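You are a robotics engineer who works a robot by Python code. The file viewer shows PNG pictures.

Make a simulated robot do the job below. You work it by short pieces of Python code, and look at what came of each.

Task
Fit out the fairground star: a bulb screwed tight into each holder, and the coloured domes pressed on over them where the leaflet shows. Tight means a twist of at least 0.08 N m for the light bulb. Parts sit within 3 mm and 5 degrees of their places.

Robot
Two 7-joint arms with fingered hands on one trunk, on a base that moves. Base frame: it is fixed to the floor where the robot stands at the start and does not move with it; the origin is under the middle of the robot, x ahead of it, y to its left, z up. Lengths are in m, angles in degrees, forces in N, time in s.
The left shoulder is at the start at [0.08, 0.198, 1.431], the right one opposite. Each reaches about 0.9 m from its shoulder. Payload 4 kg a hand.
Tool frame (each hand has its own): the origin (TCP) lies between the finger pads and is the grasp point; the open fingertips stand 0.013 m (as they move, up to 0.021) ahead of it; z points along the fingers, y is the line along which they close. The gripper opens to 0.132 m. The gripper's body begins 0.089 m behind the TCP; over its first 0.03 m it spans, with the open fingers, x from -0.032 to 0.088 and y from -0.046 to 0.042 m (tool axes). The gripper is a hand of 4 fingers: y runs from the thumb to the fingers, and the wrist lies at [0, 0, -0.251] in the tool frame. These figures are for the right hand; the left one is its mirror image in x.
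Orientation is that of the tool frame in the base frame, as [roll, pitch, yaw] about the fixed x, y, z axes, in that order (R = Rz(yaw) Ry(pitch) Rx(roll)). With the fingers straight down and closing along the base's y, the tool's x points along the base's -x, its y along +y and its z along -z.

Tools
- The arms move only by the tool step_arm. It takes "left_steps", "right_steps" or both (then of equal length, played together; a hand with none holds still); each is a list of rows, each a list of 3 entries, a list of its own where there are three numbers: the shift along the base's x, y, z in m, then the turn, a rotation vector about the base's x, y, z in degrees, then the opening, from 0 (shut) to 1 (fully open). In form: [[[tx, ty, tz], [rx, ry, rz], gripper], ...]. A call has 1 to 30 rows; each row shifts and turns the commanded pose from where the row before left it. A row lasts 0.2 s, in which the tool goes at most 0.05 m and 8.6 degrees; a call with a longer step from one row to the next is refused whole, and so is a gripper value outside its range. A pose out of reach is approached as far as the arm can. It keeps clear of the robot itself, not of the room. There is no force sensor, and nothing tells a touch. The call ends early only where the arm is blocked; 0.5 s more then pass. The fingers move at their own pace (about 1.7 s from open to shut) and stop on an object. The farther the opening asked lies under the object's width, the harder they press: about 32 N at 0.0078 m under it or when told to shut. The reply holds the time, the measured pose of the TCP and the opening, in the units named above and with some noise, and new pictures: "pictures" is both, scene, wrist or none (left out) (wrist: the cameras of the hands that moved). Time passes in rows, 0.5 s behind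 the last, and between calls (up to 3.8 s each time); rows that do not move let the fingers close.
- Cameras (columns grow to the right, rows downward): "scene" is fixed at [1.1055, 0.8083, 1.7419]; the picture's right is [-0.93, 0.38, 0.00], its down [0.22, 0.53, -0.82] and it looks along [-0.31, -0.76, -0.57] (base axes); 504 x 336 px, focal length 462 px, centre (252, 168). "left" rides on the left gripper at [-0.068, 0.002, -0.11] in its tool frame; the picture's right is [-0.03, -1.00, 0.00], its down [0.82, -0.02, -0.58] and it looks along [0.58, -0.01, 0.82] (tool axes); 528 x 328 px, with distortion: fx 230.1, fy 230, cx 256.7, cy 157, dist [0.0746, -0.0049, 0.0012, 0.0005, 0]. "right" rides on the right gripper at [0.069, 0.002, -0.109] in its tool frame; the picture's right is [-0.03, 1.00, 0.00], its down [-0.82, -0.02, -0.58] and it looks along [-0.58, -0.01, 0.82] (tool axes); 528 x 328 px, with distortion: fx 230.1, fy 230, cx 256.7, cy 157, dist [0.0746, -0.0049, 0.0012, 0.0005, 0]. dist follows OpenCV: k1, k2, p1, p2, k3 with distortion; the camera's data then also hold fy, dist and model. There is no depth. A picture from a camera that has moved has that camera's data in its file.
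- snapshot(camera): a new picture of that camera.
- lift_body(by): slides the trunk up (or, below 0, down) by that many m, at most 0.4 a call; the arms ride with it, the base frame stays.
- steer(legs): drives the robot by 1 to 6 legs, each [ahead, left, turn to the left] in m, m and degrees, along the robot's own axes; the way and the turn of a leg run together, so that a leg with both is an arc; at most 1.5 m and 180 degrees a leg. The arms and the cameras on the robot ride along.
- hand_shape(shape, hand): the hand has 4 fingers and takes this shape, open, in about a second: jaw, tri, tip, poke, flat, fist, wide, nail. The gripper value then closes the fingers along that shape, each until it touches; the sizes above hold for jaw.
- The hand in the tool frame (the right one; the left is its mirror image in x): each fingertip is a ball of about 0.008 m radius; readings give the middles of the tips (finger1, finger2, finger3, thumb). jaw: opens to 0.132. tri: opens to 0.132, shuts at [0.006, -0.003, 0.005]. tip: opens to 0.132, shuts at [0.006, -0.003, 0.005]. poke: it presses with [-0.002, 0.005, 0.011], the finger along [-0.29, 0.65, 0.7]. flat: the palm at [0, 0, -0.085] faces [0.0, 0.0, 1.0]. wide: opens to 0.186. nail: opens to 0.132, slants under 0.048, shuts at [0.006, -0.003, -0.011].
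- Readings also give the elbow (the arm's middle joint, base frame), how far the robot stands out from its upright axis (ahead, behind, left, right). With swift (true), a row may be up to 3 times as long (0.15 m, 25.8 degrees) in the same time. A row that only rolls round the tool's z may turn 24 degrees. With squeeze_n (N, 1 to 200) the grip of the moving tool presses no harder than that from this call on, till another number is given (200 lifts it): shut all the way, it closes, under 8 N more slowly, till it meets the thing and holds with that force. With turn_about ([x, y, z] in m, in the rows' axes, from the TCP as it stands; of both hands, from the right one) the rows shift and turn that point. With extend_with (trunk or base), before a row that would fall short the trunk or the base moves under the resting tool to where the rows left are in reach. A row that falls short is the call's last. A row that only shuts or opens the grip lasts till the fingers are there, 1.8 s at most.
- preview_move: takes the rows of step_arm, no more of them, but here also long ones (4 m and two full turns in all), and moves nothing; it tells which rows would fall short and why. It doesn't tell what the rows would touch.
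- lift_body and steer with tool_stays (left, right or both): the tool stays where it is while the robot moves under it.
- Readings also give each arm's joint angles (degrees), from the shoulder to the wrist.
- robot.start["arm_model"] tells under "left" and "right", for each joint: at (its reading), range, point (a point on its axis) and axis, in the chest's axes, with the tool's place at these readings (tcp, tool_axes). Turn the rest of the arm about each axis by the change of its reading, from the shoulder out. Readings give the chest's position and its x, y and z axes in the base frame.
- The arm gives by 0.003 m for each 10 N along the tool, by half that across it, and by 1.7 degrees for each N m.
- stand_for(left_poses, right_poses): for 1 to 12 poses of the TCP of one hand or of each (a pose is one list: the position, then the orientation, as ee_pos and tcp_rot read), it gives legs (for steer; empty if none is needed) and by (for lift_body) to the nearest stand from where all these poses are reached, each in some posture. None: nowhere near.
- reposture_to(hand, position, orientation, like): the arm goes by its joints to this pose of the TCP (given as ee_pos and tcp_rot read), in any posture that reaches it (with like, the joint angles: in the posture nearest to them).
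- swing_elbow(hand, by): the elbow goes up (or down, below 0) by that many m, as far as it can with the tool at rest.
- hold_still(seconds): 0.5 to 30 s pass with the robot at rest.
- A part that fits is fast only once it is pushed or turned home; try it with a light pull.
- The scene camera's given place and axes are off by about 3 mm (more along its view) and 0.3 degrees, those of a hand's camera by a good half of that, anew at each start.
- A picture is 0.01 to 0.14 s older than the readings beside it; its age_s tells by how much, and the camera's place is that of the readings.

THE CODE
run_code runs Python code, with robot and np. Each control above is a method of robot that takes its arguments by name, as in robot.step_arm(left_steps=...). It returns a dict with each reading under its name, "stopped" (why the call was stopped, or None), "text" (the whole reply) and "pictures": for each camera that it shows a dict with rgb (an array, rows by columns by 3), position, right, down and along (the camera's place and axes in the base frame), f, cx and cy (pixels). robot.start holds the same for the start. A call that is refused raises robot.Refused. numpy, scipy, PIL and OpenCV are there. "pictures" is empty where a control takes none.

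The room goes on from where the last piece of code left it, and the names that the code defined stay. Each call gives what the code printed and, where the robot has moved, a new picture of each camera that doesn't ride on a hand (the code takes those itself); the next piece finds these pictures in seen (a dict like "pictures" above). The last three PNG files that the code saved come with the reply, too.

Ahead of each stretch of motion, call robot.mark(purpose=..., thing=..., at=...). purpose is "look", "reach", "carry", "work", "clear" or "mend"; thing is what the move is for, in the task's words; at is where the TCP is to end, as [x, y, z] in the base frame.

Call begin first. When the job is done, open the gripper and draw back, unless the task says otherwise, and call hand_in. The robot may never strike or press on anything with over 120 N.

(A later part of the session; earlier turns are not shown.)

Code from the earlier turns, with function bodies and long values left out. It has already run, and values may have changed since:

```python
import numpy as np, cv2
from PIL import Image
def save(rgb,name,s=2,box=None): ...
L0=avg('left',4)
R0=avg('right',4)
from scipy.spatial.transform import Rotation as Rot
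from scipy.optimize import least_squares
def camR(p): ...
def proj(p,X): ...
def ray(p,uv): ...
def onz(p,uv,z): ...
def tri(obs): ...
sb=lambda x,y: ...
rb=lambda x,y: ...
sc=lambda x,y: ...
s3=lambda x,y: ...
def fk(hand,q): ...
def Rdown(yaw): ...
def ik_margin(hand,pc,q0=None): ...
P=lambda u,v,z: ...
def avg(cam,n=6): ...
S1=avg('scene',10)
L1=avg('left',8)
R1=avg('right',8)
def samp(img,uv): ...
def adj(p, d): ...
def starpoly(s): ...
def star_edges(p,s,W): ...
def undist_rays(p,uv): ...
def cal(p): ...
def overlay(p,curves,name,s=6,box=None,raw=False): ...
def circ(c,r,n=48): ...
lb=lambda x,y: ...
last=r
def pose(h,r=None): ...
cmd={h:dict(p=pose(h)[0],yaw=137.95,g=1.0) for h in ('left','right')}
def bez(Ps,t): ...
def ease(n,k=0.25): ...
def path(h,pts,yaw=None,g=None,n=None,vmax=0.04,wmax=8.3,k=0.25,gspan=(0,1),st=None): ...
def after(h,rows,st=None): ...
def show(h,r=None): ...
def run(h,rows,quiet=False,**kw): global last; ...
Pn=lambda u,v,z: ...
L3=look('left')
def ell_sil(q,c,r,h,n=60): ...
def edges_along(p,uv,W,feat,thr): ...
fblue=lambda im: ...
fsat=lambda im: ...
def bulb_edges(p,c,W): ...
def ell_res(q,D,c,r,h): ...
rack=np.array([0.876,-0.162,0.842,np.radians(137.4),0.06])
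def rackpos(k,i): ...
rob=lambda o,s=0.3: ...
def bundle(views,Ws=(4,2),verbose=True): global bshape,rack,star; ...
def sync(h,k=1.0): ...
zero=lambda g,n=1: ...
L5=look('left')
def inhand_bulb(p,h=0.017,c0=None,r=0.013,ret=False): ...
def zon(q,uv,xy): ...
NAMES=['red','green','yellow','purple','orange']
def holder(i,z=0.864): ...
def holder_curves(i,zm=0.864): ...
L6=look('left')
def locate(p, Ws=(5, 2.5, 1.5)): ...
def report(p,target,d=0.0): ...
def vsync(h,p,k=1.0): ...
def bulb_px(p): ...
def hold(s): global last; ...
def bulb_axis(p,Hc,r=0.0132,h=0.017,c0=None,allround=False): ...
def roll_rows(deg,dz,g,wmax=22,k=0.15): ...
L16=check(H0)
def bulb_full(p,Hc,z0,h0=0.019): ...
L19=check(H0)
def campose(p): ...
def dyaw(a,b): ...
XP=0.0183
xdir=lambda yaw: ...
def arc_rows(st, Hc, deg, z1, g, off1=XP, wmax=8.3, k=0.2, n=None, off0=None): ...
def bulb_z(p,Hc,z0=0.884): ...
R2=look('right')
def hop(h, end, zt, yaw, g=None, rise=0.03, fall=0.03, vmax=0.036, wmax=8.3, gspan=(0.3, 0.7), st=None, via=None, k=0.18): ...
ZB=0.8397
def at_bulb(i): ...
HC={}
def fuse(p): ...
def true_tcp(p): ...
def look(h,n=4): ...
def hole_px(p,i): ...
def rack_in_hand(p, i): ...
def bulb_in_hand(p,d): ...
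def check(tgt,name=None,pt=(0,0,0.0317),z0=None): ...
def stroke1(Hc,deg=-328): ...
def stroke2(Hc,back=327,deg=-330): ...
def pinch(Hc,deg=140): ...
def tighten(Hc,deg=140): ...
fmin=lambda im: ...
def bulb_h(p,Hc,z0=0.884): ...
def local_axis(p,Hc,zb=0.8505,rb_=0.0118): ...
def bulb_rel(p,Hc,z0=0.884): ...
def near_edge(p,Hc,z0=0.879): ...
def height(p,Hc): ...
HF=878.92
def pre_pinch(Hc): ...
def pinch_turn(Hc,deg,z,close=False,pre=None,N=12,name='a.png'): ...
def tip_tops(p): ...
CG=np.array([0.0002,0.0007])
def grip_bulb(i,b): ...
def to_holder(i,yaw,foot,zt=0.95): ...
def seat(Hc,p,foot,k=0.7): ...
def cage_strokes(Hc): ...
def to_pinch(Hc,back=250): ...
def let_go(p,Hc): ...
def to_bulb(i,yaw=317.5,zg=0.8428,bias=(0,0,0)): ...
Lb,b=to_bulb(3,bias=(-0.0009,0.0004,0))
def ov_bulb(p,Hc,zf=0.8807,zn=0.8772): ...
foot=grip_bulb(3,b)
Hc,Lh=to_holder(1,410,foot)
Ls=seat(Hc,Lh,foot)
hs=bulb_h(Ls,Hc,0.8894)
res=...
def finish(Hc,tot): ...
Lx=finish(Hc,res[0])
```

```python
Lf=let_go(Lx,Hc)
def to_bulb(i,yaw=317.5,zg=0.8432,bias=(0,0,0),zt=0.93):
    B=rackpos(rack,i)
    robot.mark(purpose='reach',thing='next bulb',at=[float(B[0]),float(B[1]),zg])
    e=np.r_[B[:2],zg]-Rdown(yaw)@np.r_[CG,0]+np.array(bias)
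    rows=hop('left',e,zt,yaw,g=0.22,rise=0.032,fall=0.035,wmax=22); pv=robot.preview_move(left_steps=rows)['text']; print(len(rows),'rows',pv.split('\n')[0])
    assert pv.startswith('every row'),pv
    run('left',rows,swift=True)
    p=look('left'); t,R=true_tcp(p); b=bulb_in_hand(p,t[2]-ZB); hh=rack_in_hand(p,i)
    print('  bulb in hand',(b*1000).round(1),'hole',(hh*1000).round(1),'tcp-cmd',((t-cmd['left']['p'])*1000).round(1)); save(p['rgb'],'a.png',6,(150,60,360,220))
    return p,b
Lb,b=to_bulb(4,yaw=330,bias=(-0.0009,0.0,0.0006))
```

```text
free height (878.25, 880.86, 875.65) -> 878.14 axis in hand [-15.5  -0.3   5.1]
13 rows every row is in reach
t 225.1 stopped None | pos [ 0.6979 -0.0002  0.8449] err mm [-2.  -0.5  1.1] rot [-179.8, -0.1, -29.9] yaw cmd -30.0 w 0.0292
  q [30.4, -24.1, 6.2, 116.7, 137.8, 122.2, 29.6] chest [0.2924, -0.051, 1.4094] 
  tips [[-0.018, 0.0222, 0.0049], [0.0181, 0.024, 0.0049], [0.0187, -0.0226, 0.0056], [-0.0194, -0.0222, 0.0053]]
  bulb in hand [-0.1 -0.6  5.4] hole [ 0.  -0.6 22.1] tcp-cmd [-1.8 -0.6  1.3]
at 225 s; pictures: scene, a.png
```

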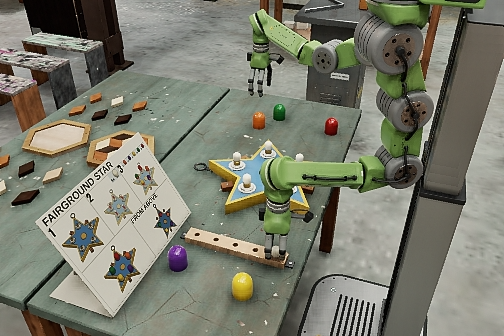

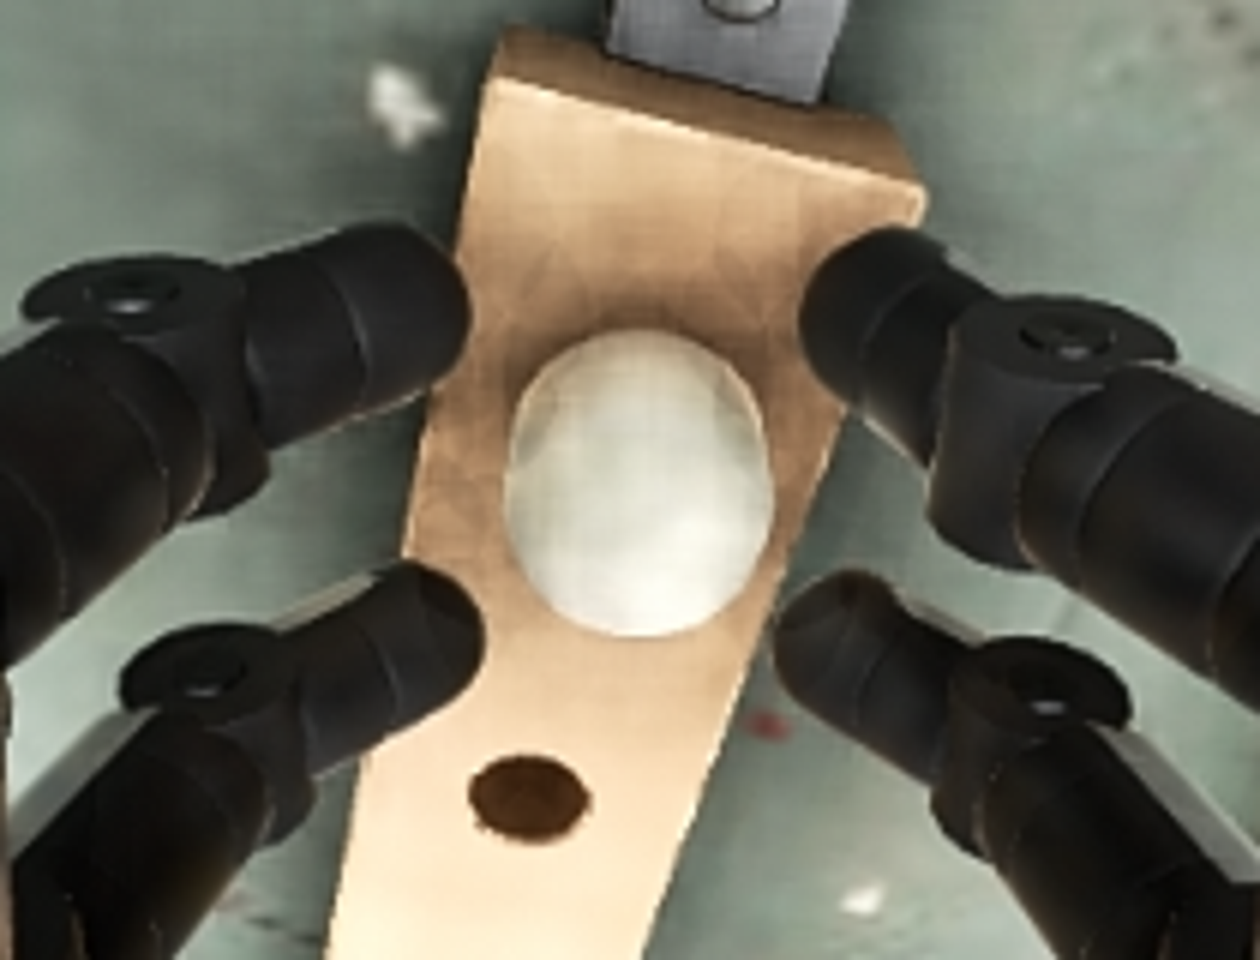

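```python
CG=np.array([0.0001,0.0002])
foot=grip_bulb(4,b); print(foot)
Hc,Lh=to_holder(2,404,foot,zt=0.93)
```

```text
gripped: globe [-0.9  0.7  3.6] hole [-3.7  3.9 21.8] px 167.0 [[-0.0181, 0.0057, 0.0056], [0.0176, 0.0048, 0.0043], [0.018, -0.005, 0.0037], [-0.0187, -0.0054, 0.0057]]
[-0.0025  0.0032]
14 rows every row is in reach
t 230.2 stopped None | pos [ 0.5497 -0.2313  0.9013] err mm [-0.7 -0.2  0.3] rot [-179.9, -0.2, 44.3] yaw cmd 44.0 w 0.0
  q [-34.3, -8.4, -0.5, 119.4, 123.4, 143.3, 154.1] chest [0.291, -0.0515, 1.4175] 
  tips [[-0.0181, 0.0057, 0.0056], [0.0178, 0.005, 0.0049], [0.0182, -0.0052, 0.0051], [-0.0189, -0.0031, 0.0054]]
  vis tcp [ 0.55   -0.2313  0.9013] [-179.91   -0.23   44.29] pt-target mm [-0.3 -0.   4.3] vis-cmd [-0.4 -0.2  0.3] (29, 0.08) px 166.0
at 230 s; pictures: scene, a.png
```

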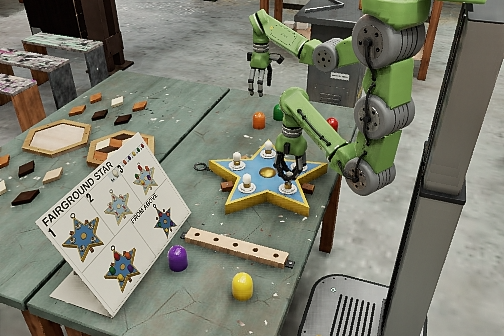

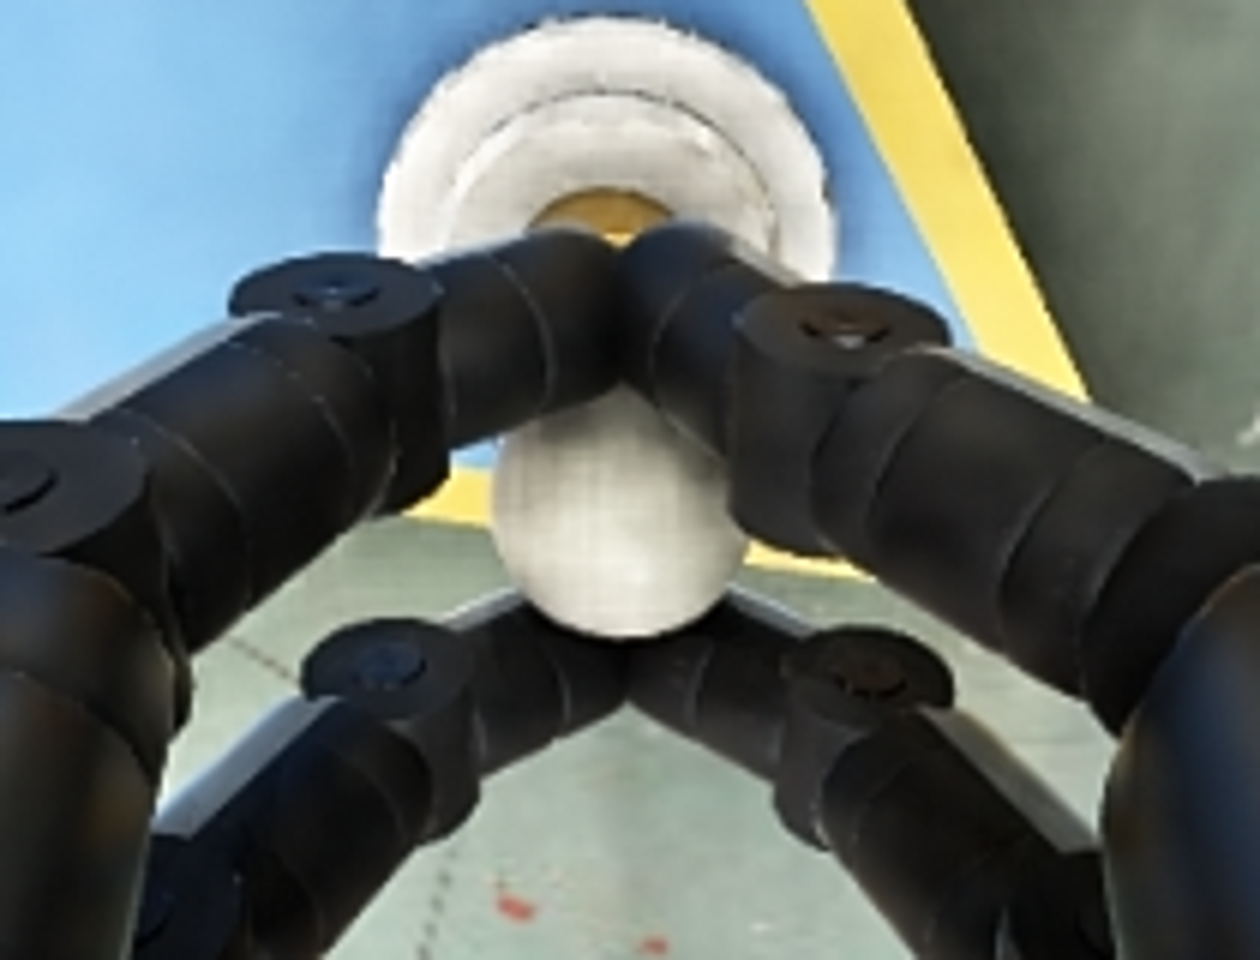

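```python
foot=np.array([0.0,-0.0003])
vsync('left',Lh,0.7); c=cmd['left']; dy=164.0-last['left_joint angles'][6]; dz=0.0013
w=[0.5,0.5,0,0,0,0]; ys=c['yaw']+dy*np.cumsum(w); pts=[foot]*4+[(foot+[0.0001,0.0003])/2,np.array([0.0001,0.0003])]
X=[c['p']]+[np.r_[Hc[:2],z+dz]-Rdown(y)@np.r_[f,0] for z,y,f in zip([0.8998,0.8990,0.8965,0.8945,0.8932,0.8922],ys,pts)]
run('left',[[list(map(float,X[j+1]-X[j])),[0.,0.,float(dy*w[j])],0.0] for j in range(6)])
Ls=check(Hc,'a.png',z0=0.8894); hs=bulb_h(Ls,Hc,0.8894); print(hs)
```

```text
t 231.5 stopped None | pos [ 0.5512 -0.235   0.8937] err mm [ 0.8 -0.   0.2] rot [179.8, -0.3, 53.8] yaw cmd 53.9 w 0.0
  q [-34.7, -7.5, -1.7, 118.5, 125.1, 140.6, 166.1] chest [0.2911, -0.0514, 1.4175] 
  tips [[-0.0181, 0.0057, 0.0056], [0.0178, 0.005, 0.0049], [0.0185, -0.0051, 0.0053], [-0.0189, -0.0031, 0.0054]]
  vis tcp [ 0.5505 -0.2348  0.8944] [179.72  -0.41  53.9 ] pt-target mm [ 0.   0.4 -2.3] vis-cmd [0.1 0.2 0.9] (36, 0.09) px 166.49
     bulb: side -0.1 mm, z 0.8893, r 13.42, n 44
(np.float64(889.54), np.float64(0.1), 44)
at 232 s; pictures: scene, a.png
```

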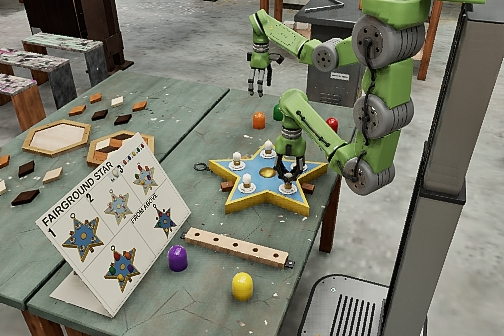

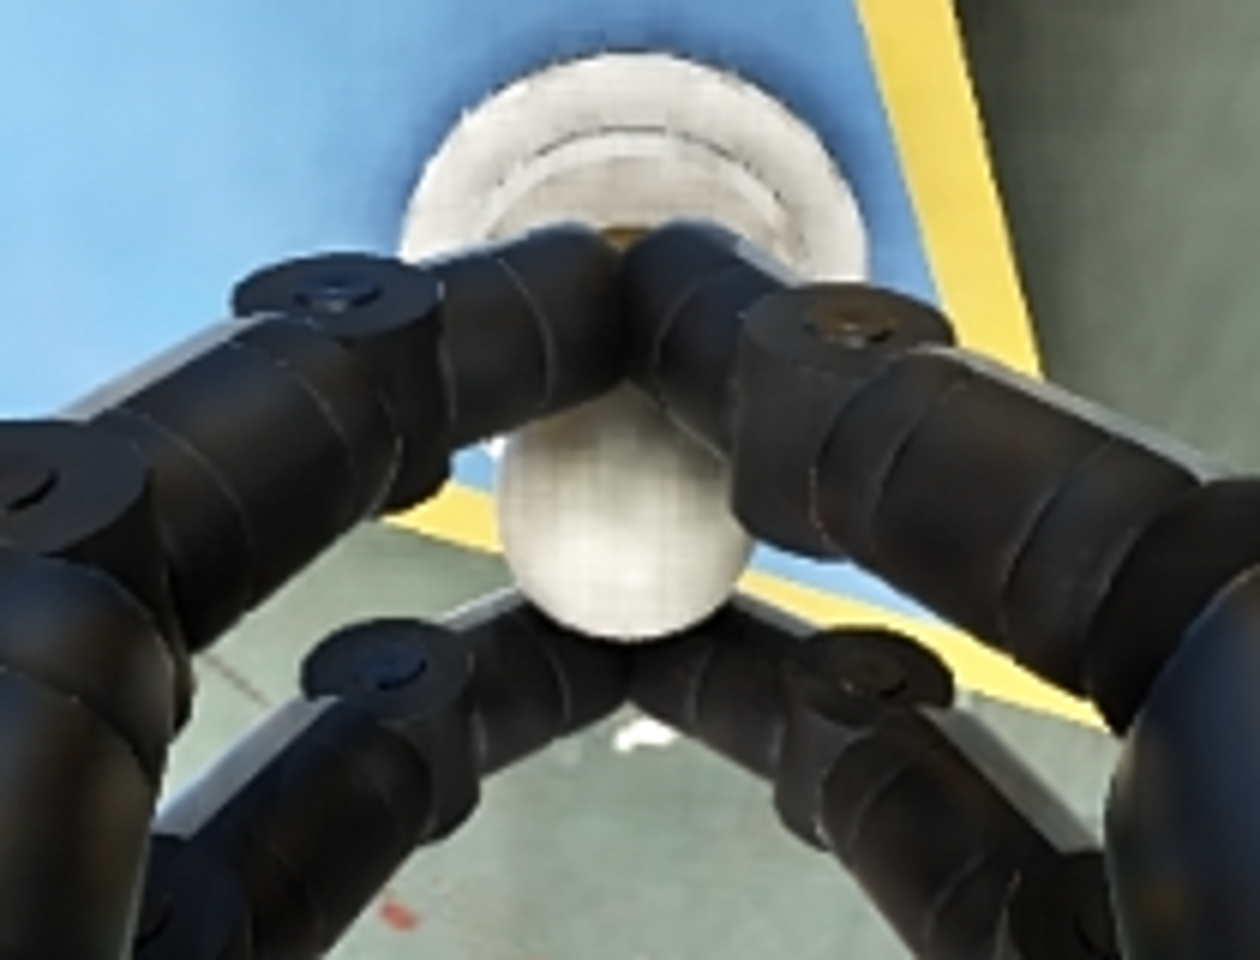

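```python
res=cage_strokes(Hc)
if res: Lx=finish(Hc,res[0])
```

```text
stroke 1 deg 332 total 332 h 886.94 side 0.0 expected 886.96 q7 -161.5 vis-cmd [-0.3  0.2 -0.2] t 235.2
stroke 2 deg 326 total 658 h 884.52 side 0.0 expected 884.52 q7 -159.4 vis-cmd [ 0.1  0.2 -1. ] t 244.1
stroke 3 deg 324 total 982 h 882.15 side 0.0 expected 882.09 q7 -158.1 vis-cmd [ 0.5  0.3 -1.5] t 252.9
  height (880.23, 881.99, 878.46) left deg 175 axis in hand [-18.6  -0.1   4.7] vis-cmd [ 0.2 -0.2 -1.1]
  turned 177 height (878.65, 880.36, 876.94) yaw lag 0.56 axis in hand [-17.    0.2   4.7] vis-cmd [ 0.6 -1.3  0.2] q7 -109.3 tips [-0.0181, 0.0183, 0.0051] [-0.0199, -0.0179, 0.0059]
   total 1159 lag 0.56 tips -1.27 drag 1.3
at 261 s; pictures: scene, a.png
```

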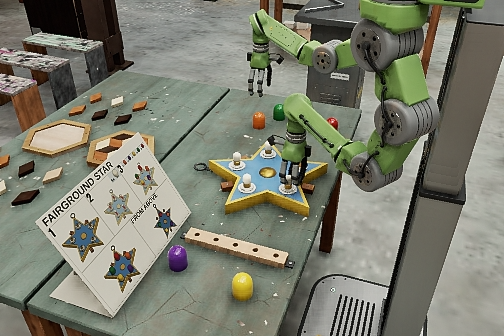

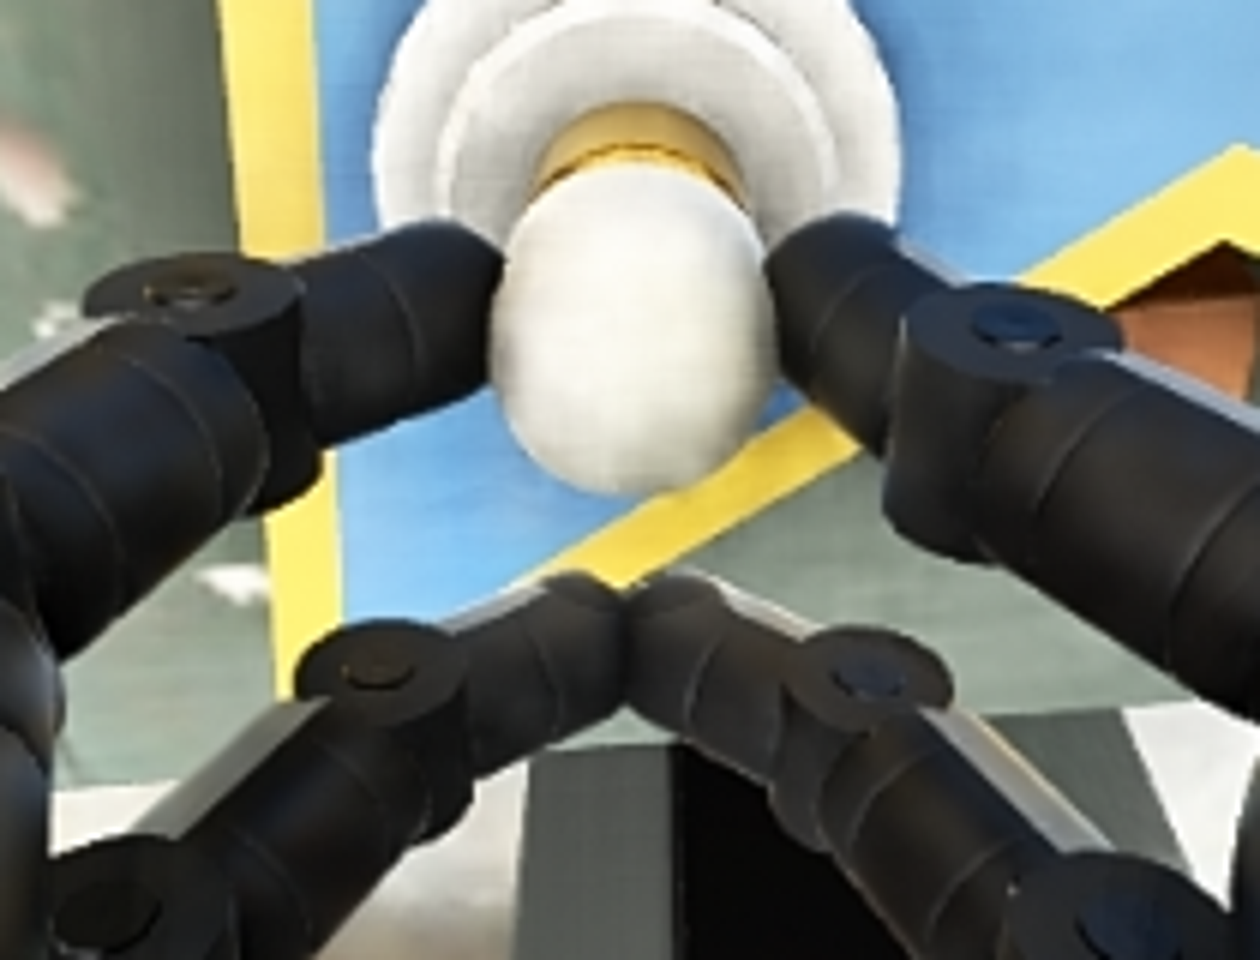

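```python
allR=[R2]
for k in range(1): pass
HC['right']=(np.array([0.0686,0.0017,-0.1095]),None)
print('right cam in tool',R2['R'].T@(R2['position']-R2['tcp']),R2['R'].T@camR(R2).T)
st0=robot.start; p_,R_=pose('right',st0); print(R_.T@(R0['position']-p_),R_.T@camR(R0).T)
del HC['right']
dome=np.array([0.0245,0.060,0.0245]); ZT=0.803   # radius, height, cap height
def dome_pts(c,sh=None,R=np.eye(3),n=48):
    r,Hh,hc=dome if sh is None else sh; t=np.linspace(0,2*np.pi,n,endpoint=False); out=[]
    for rr,z in [(r,0)]+[(r*np.cos(a),Hh-hc+hc*np.sin(a)) for a in np.linspace(0,np.pi/2,14)]:
        out.append(np.stack([rr*np.cos(t),rr*np.sin(t),np.full(n,z)],1))
    return np.vstack(out)@R.T+c
def hull(q,X): return cv2.convexHull(proj(q,X).astype(np.float32)).reshape(-1,2)
def resample(h,n=100):
    h=np.vstack([h,h[:1]]); s=np.r_[0,np.cumsum(np.linalg.norm(np.diff(h,axis=0),axis=1))]; u=np.linspace(0,s[-1],n,endpoint=False)
    return np.stack([np.interp(u,s,h[:,0]),np.interp(u,s,h[:,1])],1)
def sat(im): return (im.max(-1)-im.min(-1))/(im.max(-1)+25)*255
FEAT={'orange':lambda im:(im[...,0]-im[...,2])/(im.sum(-1)+60)*500,'red':lambda im:(im[...,0]-im[...,1])/(im.sum(-1)+60)*500,
      'green':lambda im:(im[...,1]-im[...,0])/(im.sum(-1)+60)*500,'purple':lambda im:(im[...,2]-im[...,1])/(im.sum(-1)+60)*500,'yellow':lambda im:(im[...,0]-im[...,2])/(im.sum(-1)+60)*500}
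def dome_edges(p,col,X,W,thr=25):
    q=cal(p); uv=resample(hull(q,X),100 if p['cam']!='scene' else 40); e=edges_along(p,uv,W,FEAT[col],thr)
    if len(e)==0: return e
    c=uv.mean(0); n=(e-c)/np.linalg.norm(e-c,axis=1)[:,None]; out=samp(p['rgb'],e+3*n)
    return e[out.mean(-1)>62]
def sdist(h,e):
    h=h.astype(float); a=h; b=np.roll(h,-1,0); t=b-a; t/=np.linalg.norm(t,axis=1)[:,None]+1e-12; n=np.stack([t[:,1],-t[:,0]],1); n*=np.sign(((a-h.mean(0))*n).sum(1))[:,None]
    return (e@n.T-(a*n).sum(1)).max(1)
def hull64(q,X):
    uv=proj(q,X); idx=cv2.convexHull(uv.astype(np.float32),returnPoints=False).ravel(); return uv[idx]
DP={c:onz(cal(S1),uv,0.832)[:2] for c,uv in dict(purple=sc(160,392),yellow=sc(743,643),orange=sb(713,243),green=sb(875,178),red=(994/3,379/3)).items()}
obs=[(S1,c) for c in DP]+[(L3,'purple'),(L5,'purple'),(L1,'purple'),(R1,'orange'),(R2,'orange'),(R2,'green'),(L0,'red')]
cols=list(DP)
for W in (6,4,2,1.5):
    E=[dome_edges(p,c,dome_pts(np.r_[DP[c],ZT]),W if p['cam']!='scene' else min(W,2.5)) for p,c in obs]; Q=[cal(p) for p,c in obs]
    def res_(x,split=False):
        o=[sdist(hull64(q,dome_pts(np.r_[x[4+2*cols.index(c):6+2*cols.index(c)],x[3]],x[:3])),e) for q,(p,c),e in zip(Q,obs,E)]
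        return o if split else rob(np.concatenate(o),0.4)
    x=least_squares(res_,np.r_[dome,ZT,np.concatenate([DP[c] for c in cols])],x_scale=1e-3,diff_step=None,max_nfev=20).x
    dome=x[:3]; ZT=x[3]; DP={c:x[4+2*i:6+2*i] for i,c in enumerate(cols)}
print(dome*1000,ZT,DP); print([(c,len(o),round(float(np.median(abs(o))),2)) for (p,c),o in zip(obs,res_(x,True))])
def ov_dome(p,X,sz=None):
    q=cal(p); h=resample(hull(q,X),80); c=h.mean(0); sz=sz or int(np.ptp(h,axis=0).max()*0.7)
    im=overlay(p,[],None,200/sz,(int(c[0])-sz,int(c[1])-sz,int(c[0])+sz,int(c[1])+sz))
    for a in (h-[int(c[0])-sz,int(c[1])-sz])*200/sz: cv2.circle(im,(int(a[0]),int(a[1])),1,(0,255,255),-1)
    return cv2.resize(im,(400,400))
ims=[ov_dome(p,dome_pts(np.r_[DP[c],ZT])) for p,c in obs]
Image.fromarray(np.vstack([np.hstack(ims[i:i+4]) for i in (0,4,8)])).save('a.png')
```

```text
right cam in tool [ 0.0685  0.0021 -0.1089] [[-0.0251 -0.8155 -0.5783]
 [ 0.9997 -0.021  -0.0138]
 [-0.0009 -0.5784  0.8157]]
[ 0.0685 -0.0005 -0.1084] [[-0.0246 -0.8162 -0.5772]
 [ 0.9997 -0.022  -0.0115]
 [-0.0033 -0.5773  0.8165]]
[25.0585 63.4425 26.7239] 0.8012859276833825 {'purple': array([ 0.9531, -0.0871]), 'yellow': array([0.8263, 0.0703]), 'orange': array([ 0.4491, -0.7131]), 'green': array([ 0.3426, -0.7451]), 'red': array([ 0.1986, -0.5608])}
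[('purple', 40, 0.3), ('yellow', 40, 0.26), ('orange', 40, 0.25), ('green', 40, 0.38), ('red', 40, 0.3), ('purple', 71, 0.21), ('purple', 90, 0.29), ('purple', 72, 0.28), ('orange', 100, 0.67), ('orange', 99, 0.36), ('green', 46, 0.15), ('red', 85, 0.43)]
at 261 s; pictures: a.png
```

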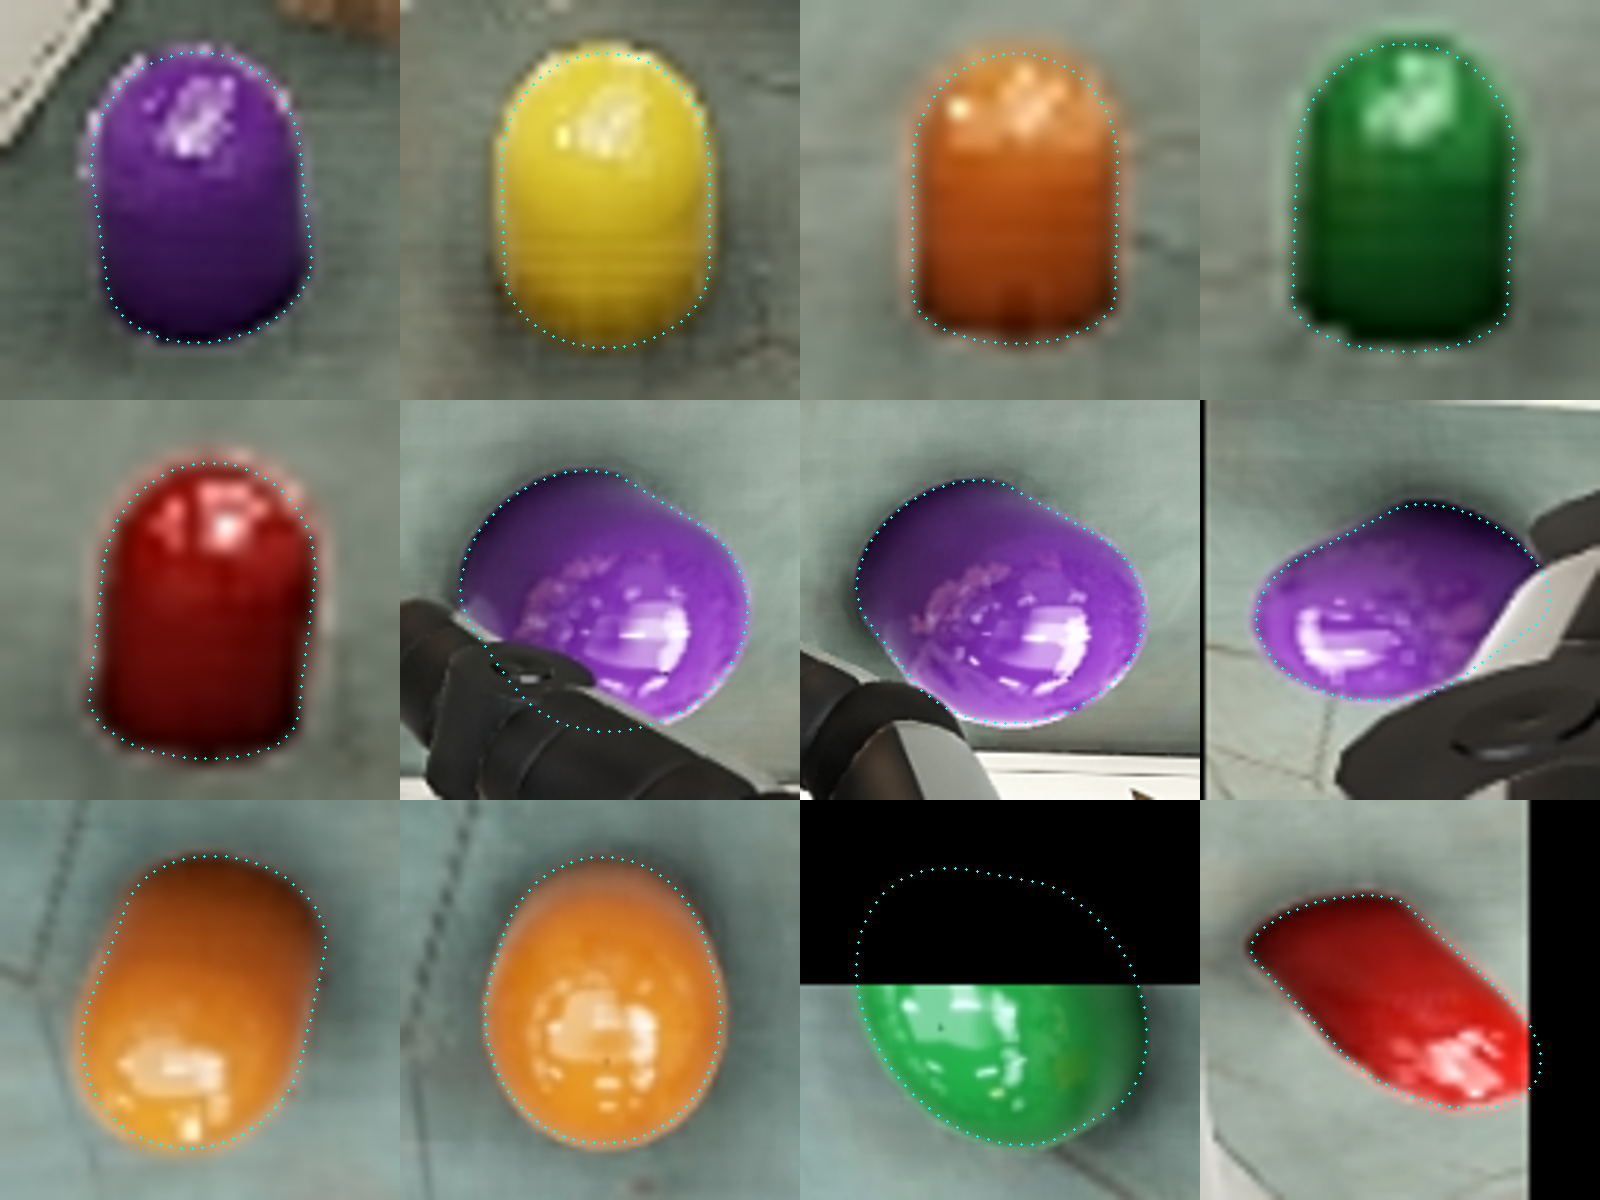

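```python
def hc2(i): return [circ(holder(i,0.8414),0.029,90),circ(holder(i,0.8444),0.029,90),circ(holder(i,0.8444),0.0215,70),circ(holder(i,0.8494),0.0215,70),circ(holder(i,0.8494),0.0118,40),circ(holder(i,0.8654),0.0118,40)]
ims=[]
for p,i,sz in [(L16,1,36),(L16,4,62),(L19,1,36),(L6,2,60)]:
    q=cal(p); c=proj(q,holder(i,0.85))[0]; ims.append(cv2.resize(overlay(p,hc2(i),None,350/sz,(int(c[0])-sz,int(c[1])-sz,int(c[0])+sz,int(c[1])+sz)),(700,700)))
Image.fromarray(np.vstack([np.hstack(ims[:2]),np.hstack(ims[2:])])).save('a.png')
```

```text
at 261 s; pictures: a.png
```

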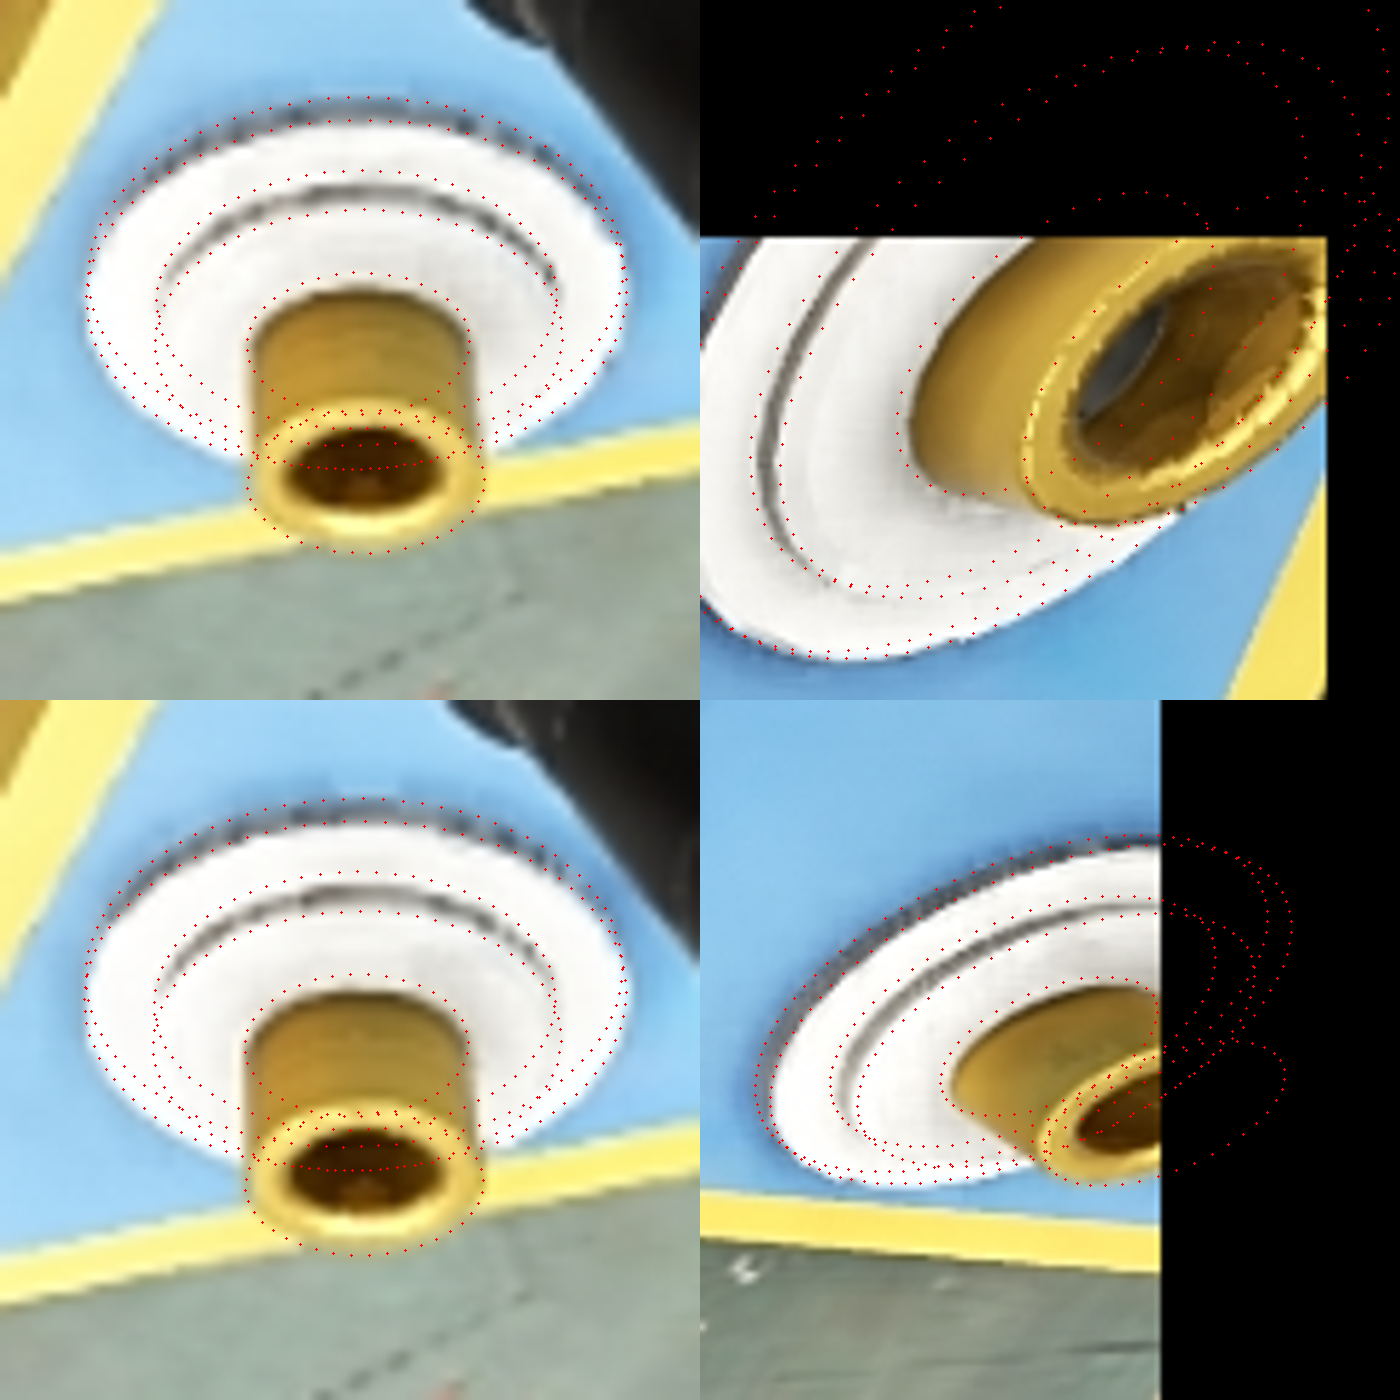

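```python
HC['right']=(np.array([0.0686,0.0017,-0.1092]),Rot.from_matrix([R2['R'].T@camR(R2).T,R_.T@camR(R0).T]).mean().as_matrix())
dome=np.array([0.0253,0.0638,0.0262]); ZT=0.8014; DG=0.035; ZH=0.8454; GD=0.52
Lf=let_go(Lx,Hc); print(cmd['left'])
def to_dome(h,col,yaw,zt=0.95,rise=0.032,swift=True):
    e=np.r_[DP[col],ZT+DG]
    robot.mark(purpose='reach',thing=col+' dome',at=[float(v) for v in e])
    rows=hop(h,e,zt,yaw,g=GD,rise=rise,fall=0.048,wmax=20 if swift else 8.3,gspan=(0.15,0.5)); pv=robot.preview_move(**{h+'_steps':rows})['text']; print(len(rows),'rows',pv.split('\n')[0])
    assert pv.startswith('every row'),pv
    run(h,rows,swift=swift); return see_dome(h,col)
def fit_dome(p,col,C,x0,Ws=(8,4,2,1.5)):
    q=cal(p); x=np.array(x0,float)
    for W in Ws:
        e=dome_edges(p,col,C(x),W); x=least_squares(lambda x:rob(sdist(hull64(q,C(x)),e),0.4),x,x_scale=1e-3,max_nfev=20).x
    r=sdist(hull64(q,C(x)),e); return x,len(e),round(float(np.median(abs(r))),2)
def see_dome(h,col,name='a.png'):
    p=look(h); t,R=true_tcp(p); C=lambda x:dome_pts(np.r_[x,ZT]); x,n,r=fit_dome(p,col,C,DP[col])
    a=R.T@(np.r_[x,ZT]-t); print('  dome foot in hand',(a*1000).round(1),'vs model',((x-DP[col])*1000).round(1),n,r,'tcp-cmd',((t-cmd[h]['p'])*1000).round(1))
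    Image.fromarray(cv2.resize(ov_dome(p,C(x),95),(800,800))).save(name); p['a']=a; p['xy']=x; return p
Ld=to_dome('left','purple',290)
```

```text
free height (878.74, 880.88, 876.59) -> 878.79 axis in hand [-19.1  -0.2   4.2]
{'p': array([ 0.5392, -0.2209,  0.8846]), 'yaw': 129.19999999999993, 'g': 0.3}
20 rows every row is in reach
t 267.9 stopped None | pos [ 0.9535 -0.0876  0.8358] err mm [ 0.4 -0.5 -0.6] rot [179.8, -0.4, -69.4] yaw cmd -70.0 w 0.0687
  q [26.7, 24.9, 3.4, 61.4, 145.7, 108.6, 0.9] chest [0.293, -0.05, 1.4095] 
  tips [[-0.0182, 0.0422, 0.0059], [0.0175, 0.0416, 0.0053], [0.0182, -0.0416, 0.0068], [-0.0199, -0.042, 0.006]]
  dome foot in hand [-0.2 -0.  34.4] vs model [-0.  -0.7] 55 0.33 tcp-cmd [ 0.1 -0.6 -0.6]
at 268 s; pictures: scene, a.png
```

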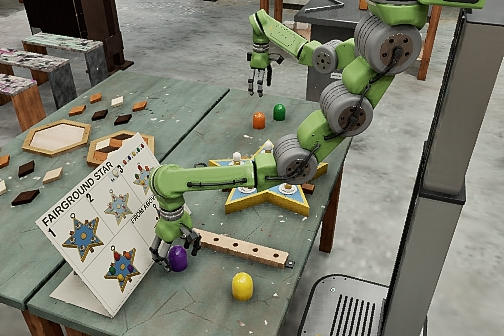

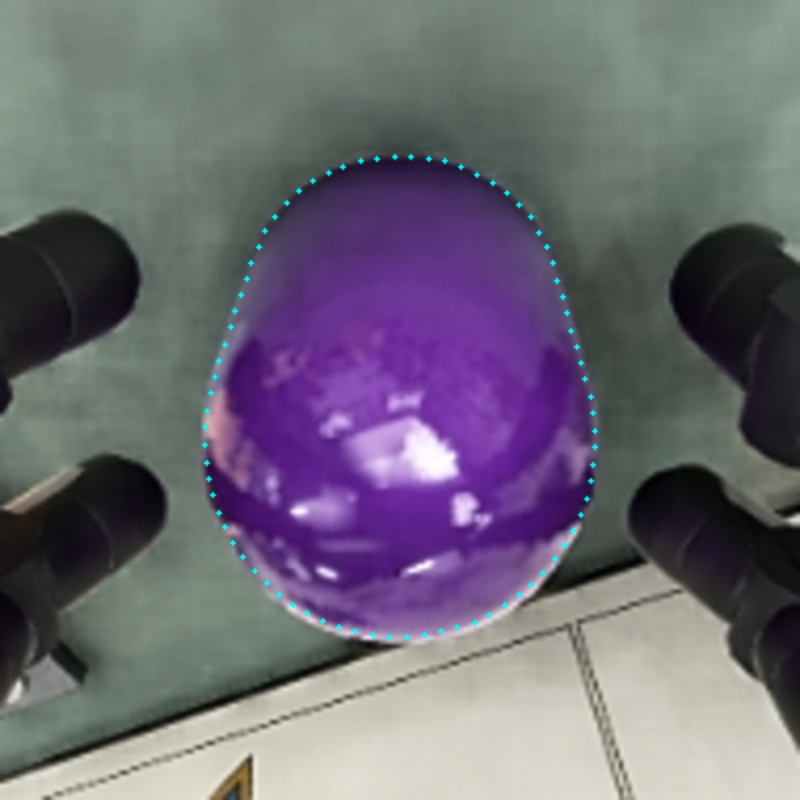

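```python
Rd=see_dome('right','orange'); print(cmd['right'],pose('right')[0])
DP['orange']=0.5*(DP['orange']+Rd['xy'])
vsync('right',Rd,0.7)
e=np.r_[DP['orange'],ZT+DG]
robot.mark(purpose='reach',thing='orange dome',at=[float(v) for v in e])
rows=path('right',[np.r_[e[:2],0.93],e],g=GD,n=7,k=0.35,gspan=(0,0.4)); print(robot.preview_move(right_steps=rows)['text'])
run('right',rows); Rd=see_dome('right','orange')
```

```text
dome foot in hand [ -3.7  -0.8 173.8] vs model [-0.2 -0.1] 100 0.39 tcp-cmd [-0.1  2.9  0.2]
{'p': array([ 0.4471, -0.7132,  0.975 ]), 'yaw': 138.0, 'g': 0.62} [ 0.4466 -0.7103  0.9749]
every row is in reach
right fingertips at the last pose, as now bent (base frame): [[0.468, -0.664, 0.832], [0.495, -0.689, 0.832], [0.429, -0.761, 0.832], [0.402, -0.737, 0.832]]
t 270.4 stopped None | pos [ 0.4496 -0.7132  0.8376] err mm [ 0.6 -0.1  1.2] rot [-180.0, -0.1, 138.0] yaw cmd 138.0 w 0.068
  q [21.7, 30.1, 9.5, 43.0, 149.6, 99.2, 37.8] chest [0.2928, -0.0518, 1.4168] 
  tips [[0.0176, 0.042, 0.0044], [-0.0182, 0.042, 0.0052], [-0.0183, -0.0423, 0.005], [0.0178, -0.0418, 0.0048]]
  dome foot in hand [ 0.4  0.4 36.1] vs model [0.3 0.2] 73 0.26 tcp-cmd [ 0.4 -0.4  1. ]
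at 270 s; pictures: scene, a.png
```

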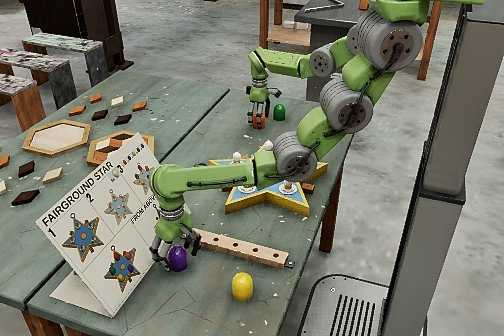

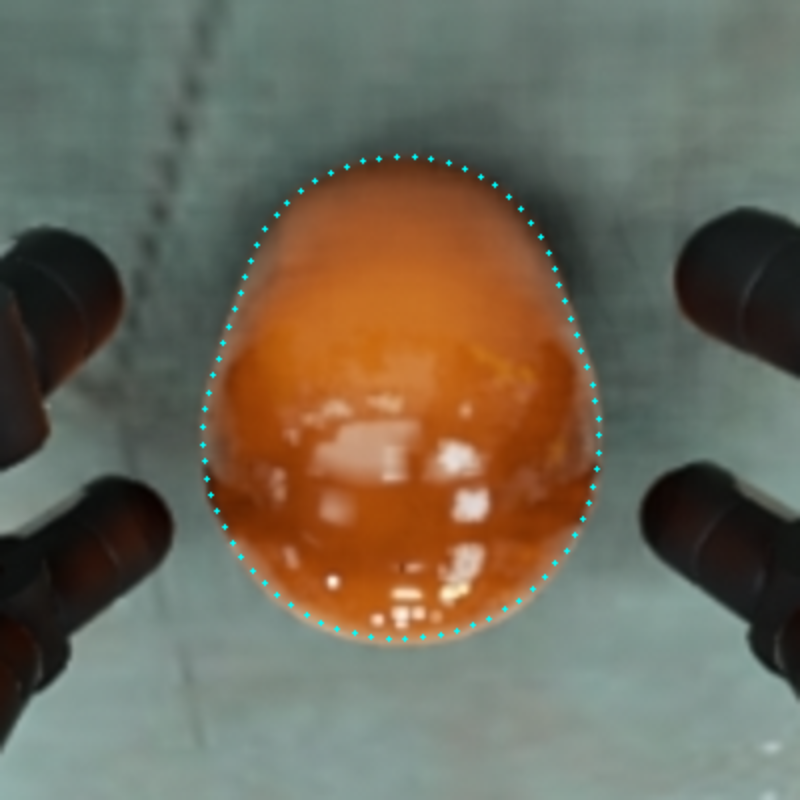

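```python
def dome_in_hand(p,col,d):
    t,R=true_tcp(p); C=lambda x:dome_pts(t+R@np.r_[x[:2],d],R=R@np.diag([1,-1,-1.])@Rot.from_rotvec([x[2]*10,x[3]*10,0]).as_matrix())
    C2=lambda x:C(np.r_[x,0,0]); x,n,r=fit_dome(p,col,C2,[0,0],(5,2.5,1.5)); return x,n,r,C2(x)
def grip_dome(h,col,p0):
    run(h,zero(0.0,3),squeeze_n=25)
    p=look(h); d=p0['a'][2]; x,n,r,X=dome_in_hand(p,col,d); print('  in hand',(x*1000).round(1),'d %.1f'%(d*1000),n,r)
    Image.fromarray(cv2.resize(ov_dome(p,X,95),(800,800))).save('b.png'); return np.r_[x,d]
def dome_state(h,col,g,Hc,name='a.png'):
    p=look(h); locate(p); t,R=true_tcp(p); x,n,r,X=dome_in_hand(p,col,g[2]); f=t+R@np.r_[x,g[2]]
    # height of the dome taken as standing on the holder's axis
    z,n2,r2=fit_dome(p,col,lambda z:dome_pts(np.r_[Hc[:2],z[0]]),[f[2]],(4,2,1.5))
    print('  foot-seat mm',((f-np.r_[Hc[:2],ZH])*1000).round(1),'in hand',(x*1000).round(1),(n,r),'| on axis z-seat %.1f'%((z[0]-ZH)*1000),(n2,r2),'vis-cmd',((t-cmd[h]['p'])*1000).round(1),Rot.from_matrix(R).as_euler('xyz',degrees=True).round(1),p.get('fit'))
    Image.fromarray(cv2.resize(ov_dome(p,X,110),(880,880))).save(name); p['foot']=f; return p
def carry_dome(h,col,g,yaw,zt=0.965):
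    Hc=holder(NAMES.index(col),ZH); e=Hc+[0,0,0.012]-Rdown(yaw)@g
    robot.mark(purpose='carry',thing=col+' dome',at=[float(e[0]),float(e[1]),float(e[2]-0.012)])
    rows=hop(h,e,zt,yaw,rise=0.03,fall=0.053,vmax=0.036,k=0.25); pv=robot.preview_move(**{h+'_steps':rows})['text']; print(len(rows),'rows',pv.split('\n')[0])
    assert pv.startswith('every row'),pv
    run(h,rows); return Hc,dome_state(h,col,g,Hc)
g=grip_dome('right','orange',Rd)
c=cmd['right']['p']; Hc=holder(4,ZH); e=Hc+[0,0,0.012]-Rdown(138)@g
X=c+np.cumsum([x[0] for x in hop('right',e,0.965,138,rise=0.03,fall=0.053,vmax=0.036,k=0.25)],0)
for x in X: print('to holder %.3f foot z %.3f'%(np.linalg.norm((x-Hc)[:2]),x[2]-g[2]))
```

```text
t 272.6 stopped None | pos [ 0.4495 -0.713   0.8375] err mm [0.5 0.1 1.1] rot [-180.0, -0.1, 138.0] yaw cmd 138.0 w 0.034
  q [21.7, 30.1, 9.5, 43.0, 149.6, 99.2, 37.8] chest [0.2928, -0.0518, 1.4168] 
  tips [[0.0183, 0.0239, 0.0042], [-0.0181, 0.0243, 0.0038], [-0.0186, -0.0239, 0.0041], [0.0193, -0.0218, 0.0039]]
  in hand [0.1 0.4] d 36.1 49 0.57
to holder 0.277 foot z 0.805
to holder 0.277 foot z 0.818
to holder 0.277 foot z 0.841
to holder 0.272 foot z 0.871
to holder 0.256 foot z 0.903
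to holder 0.227 foot z 0.923
to holder 0.192 foot z 0.929
to holder 0.156 foot z 0.929
to holder 0.120 foot z 0.929
to holder 0.084 foot z 0.929
to holder 0.049 foot z 0.928
to holder 0.013 foot z 0.922
to holder 0.000 foot z 0.898
to holder 0.000 foot z 0.875
to holder 0.000 foot z 0.862
to holder 0.000 foot z 0.857
at 273 s; pictures: scene, b.png
```

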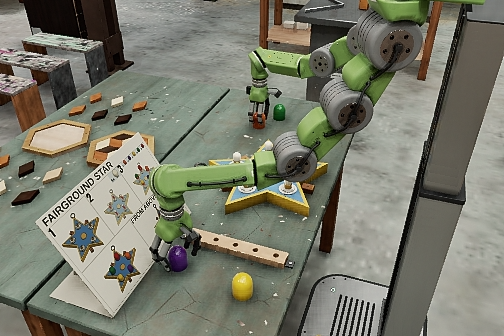

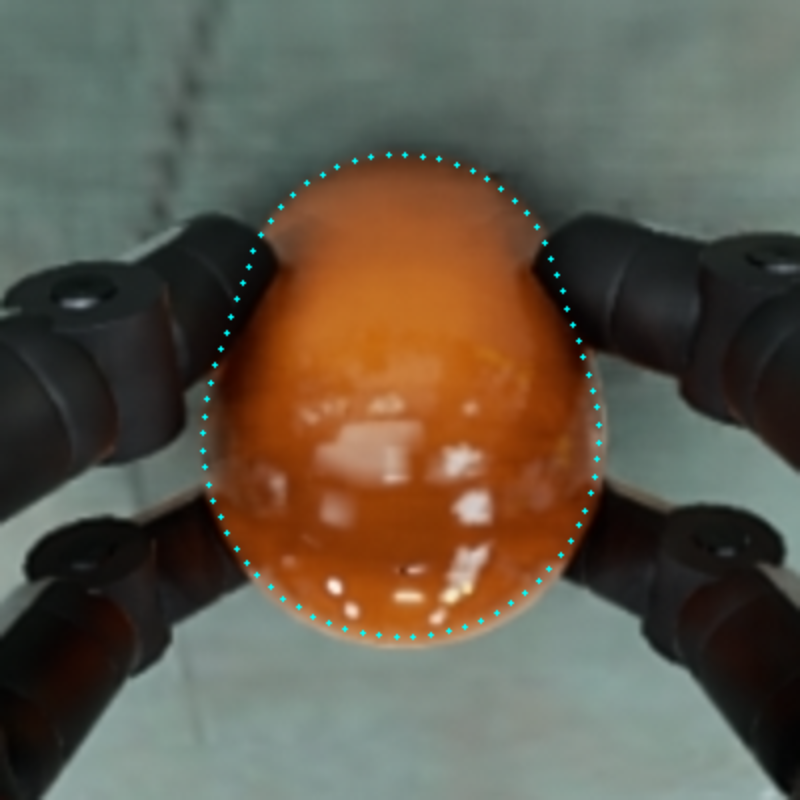

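```python
def carry_dome(h,col,g,yaw,zt=0.975):
    Hc=holder(NAMES.index(col),ZH); e=Hc+[0,0,0.012]-Rdown(yaw)@g
    robot.mark(purpose='carry',thing=col+' dome',at=[float(e[0]),float(e[1]),float(e[2]-0.012)])
    rows=hop(h,e,zt,yaw,rise=0.04,fall=0.06,vmax=0.036,k=0.28); pv=robot.preview_move(**{h+'_steps':rows})['text']; print(len(rows),'rows',pv.split('\n')[0])
    assert pv.startswith('every row'),pv
    run(h,rows); return Hc,dome_state(h,col,g,Hc)
Hc,Rp=carry_dome('right','orange',g,138); save(Rp['rgb'],'b.png',2.5)
```

```text
18 rows every row is in reach
t 276.7 stopped None | pos [ 0.5249 -0.4472  0.8949] err mm [-1.  -0.2  1.4] rot [-180.0, -0.1, 138.0] yaw cmd 138.0 w 0.0336
  q [-9.2, -9.6, 28.3, 86.1, 131.5, 132.4, 50.7] chest [0.2913, -0.0503, 1.4165] 
  tips [[0.0181, 0.023, 0.004], [-0.0191, 0.0235, 0.0036], [-0.0186, -0.0239, 0.0041], [0.0193, -0.0218, 0.0039]]
  foot-seat mm [ 0.5  0.1 13.1] in hand [-0.6  1.2] (35, 0.65) | on axis z-seat 13.6 (32, 0.7) vis-cmd [-0.5 -0.   1.1] [-179.9   -0.2  138. ] (25, 0.07, [0, 1, 7, 8])
at 277 s; pictures: scene, a.png, b.png
```

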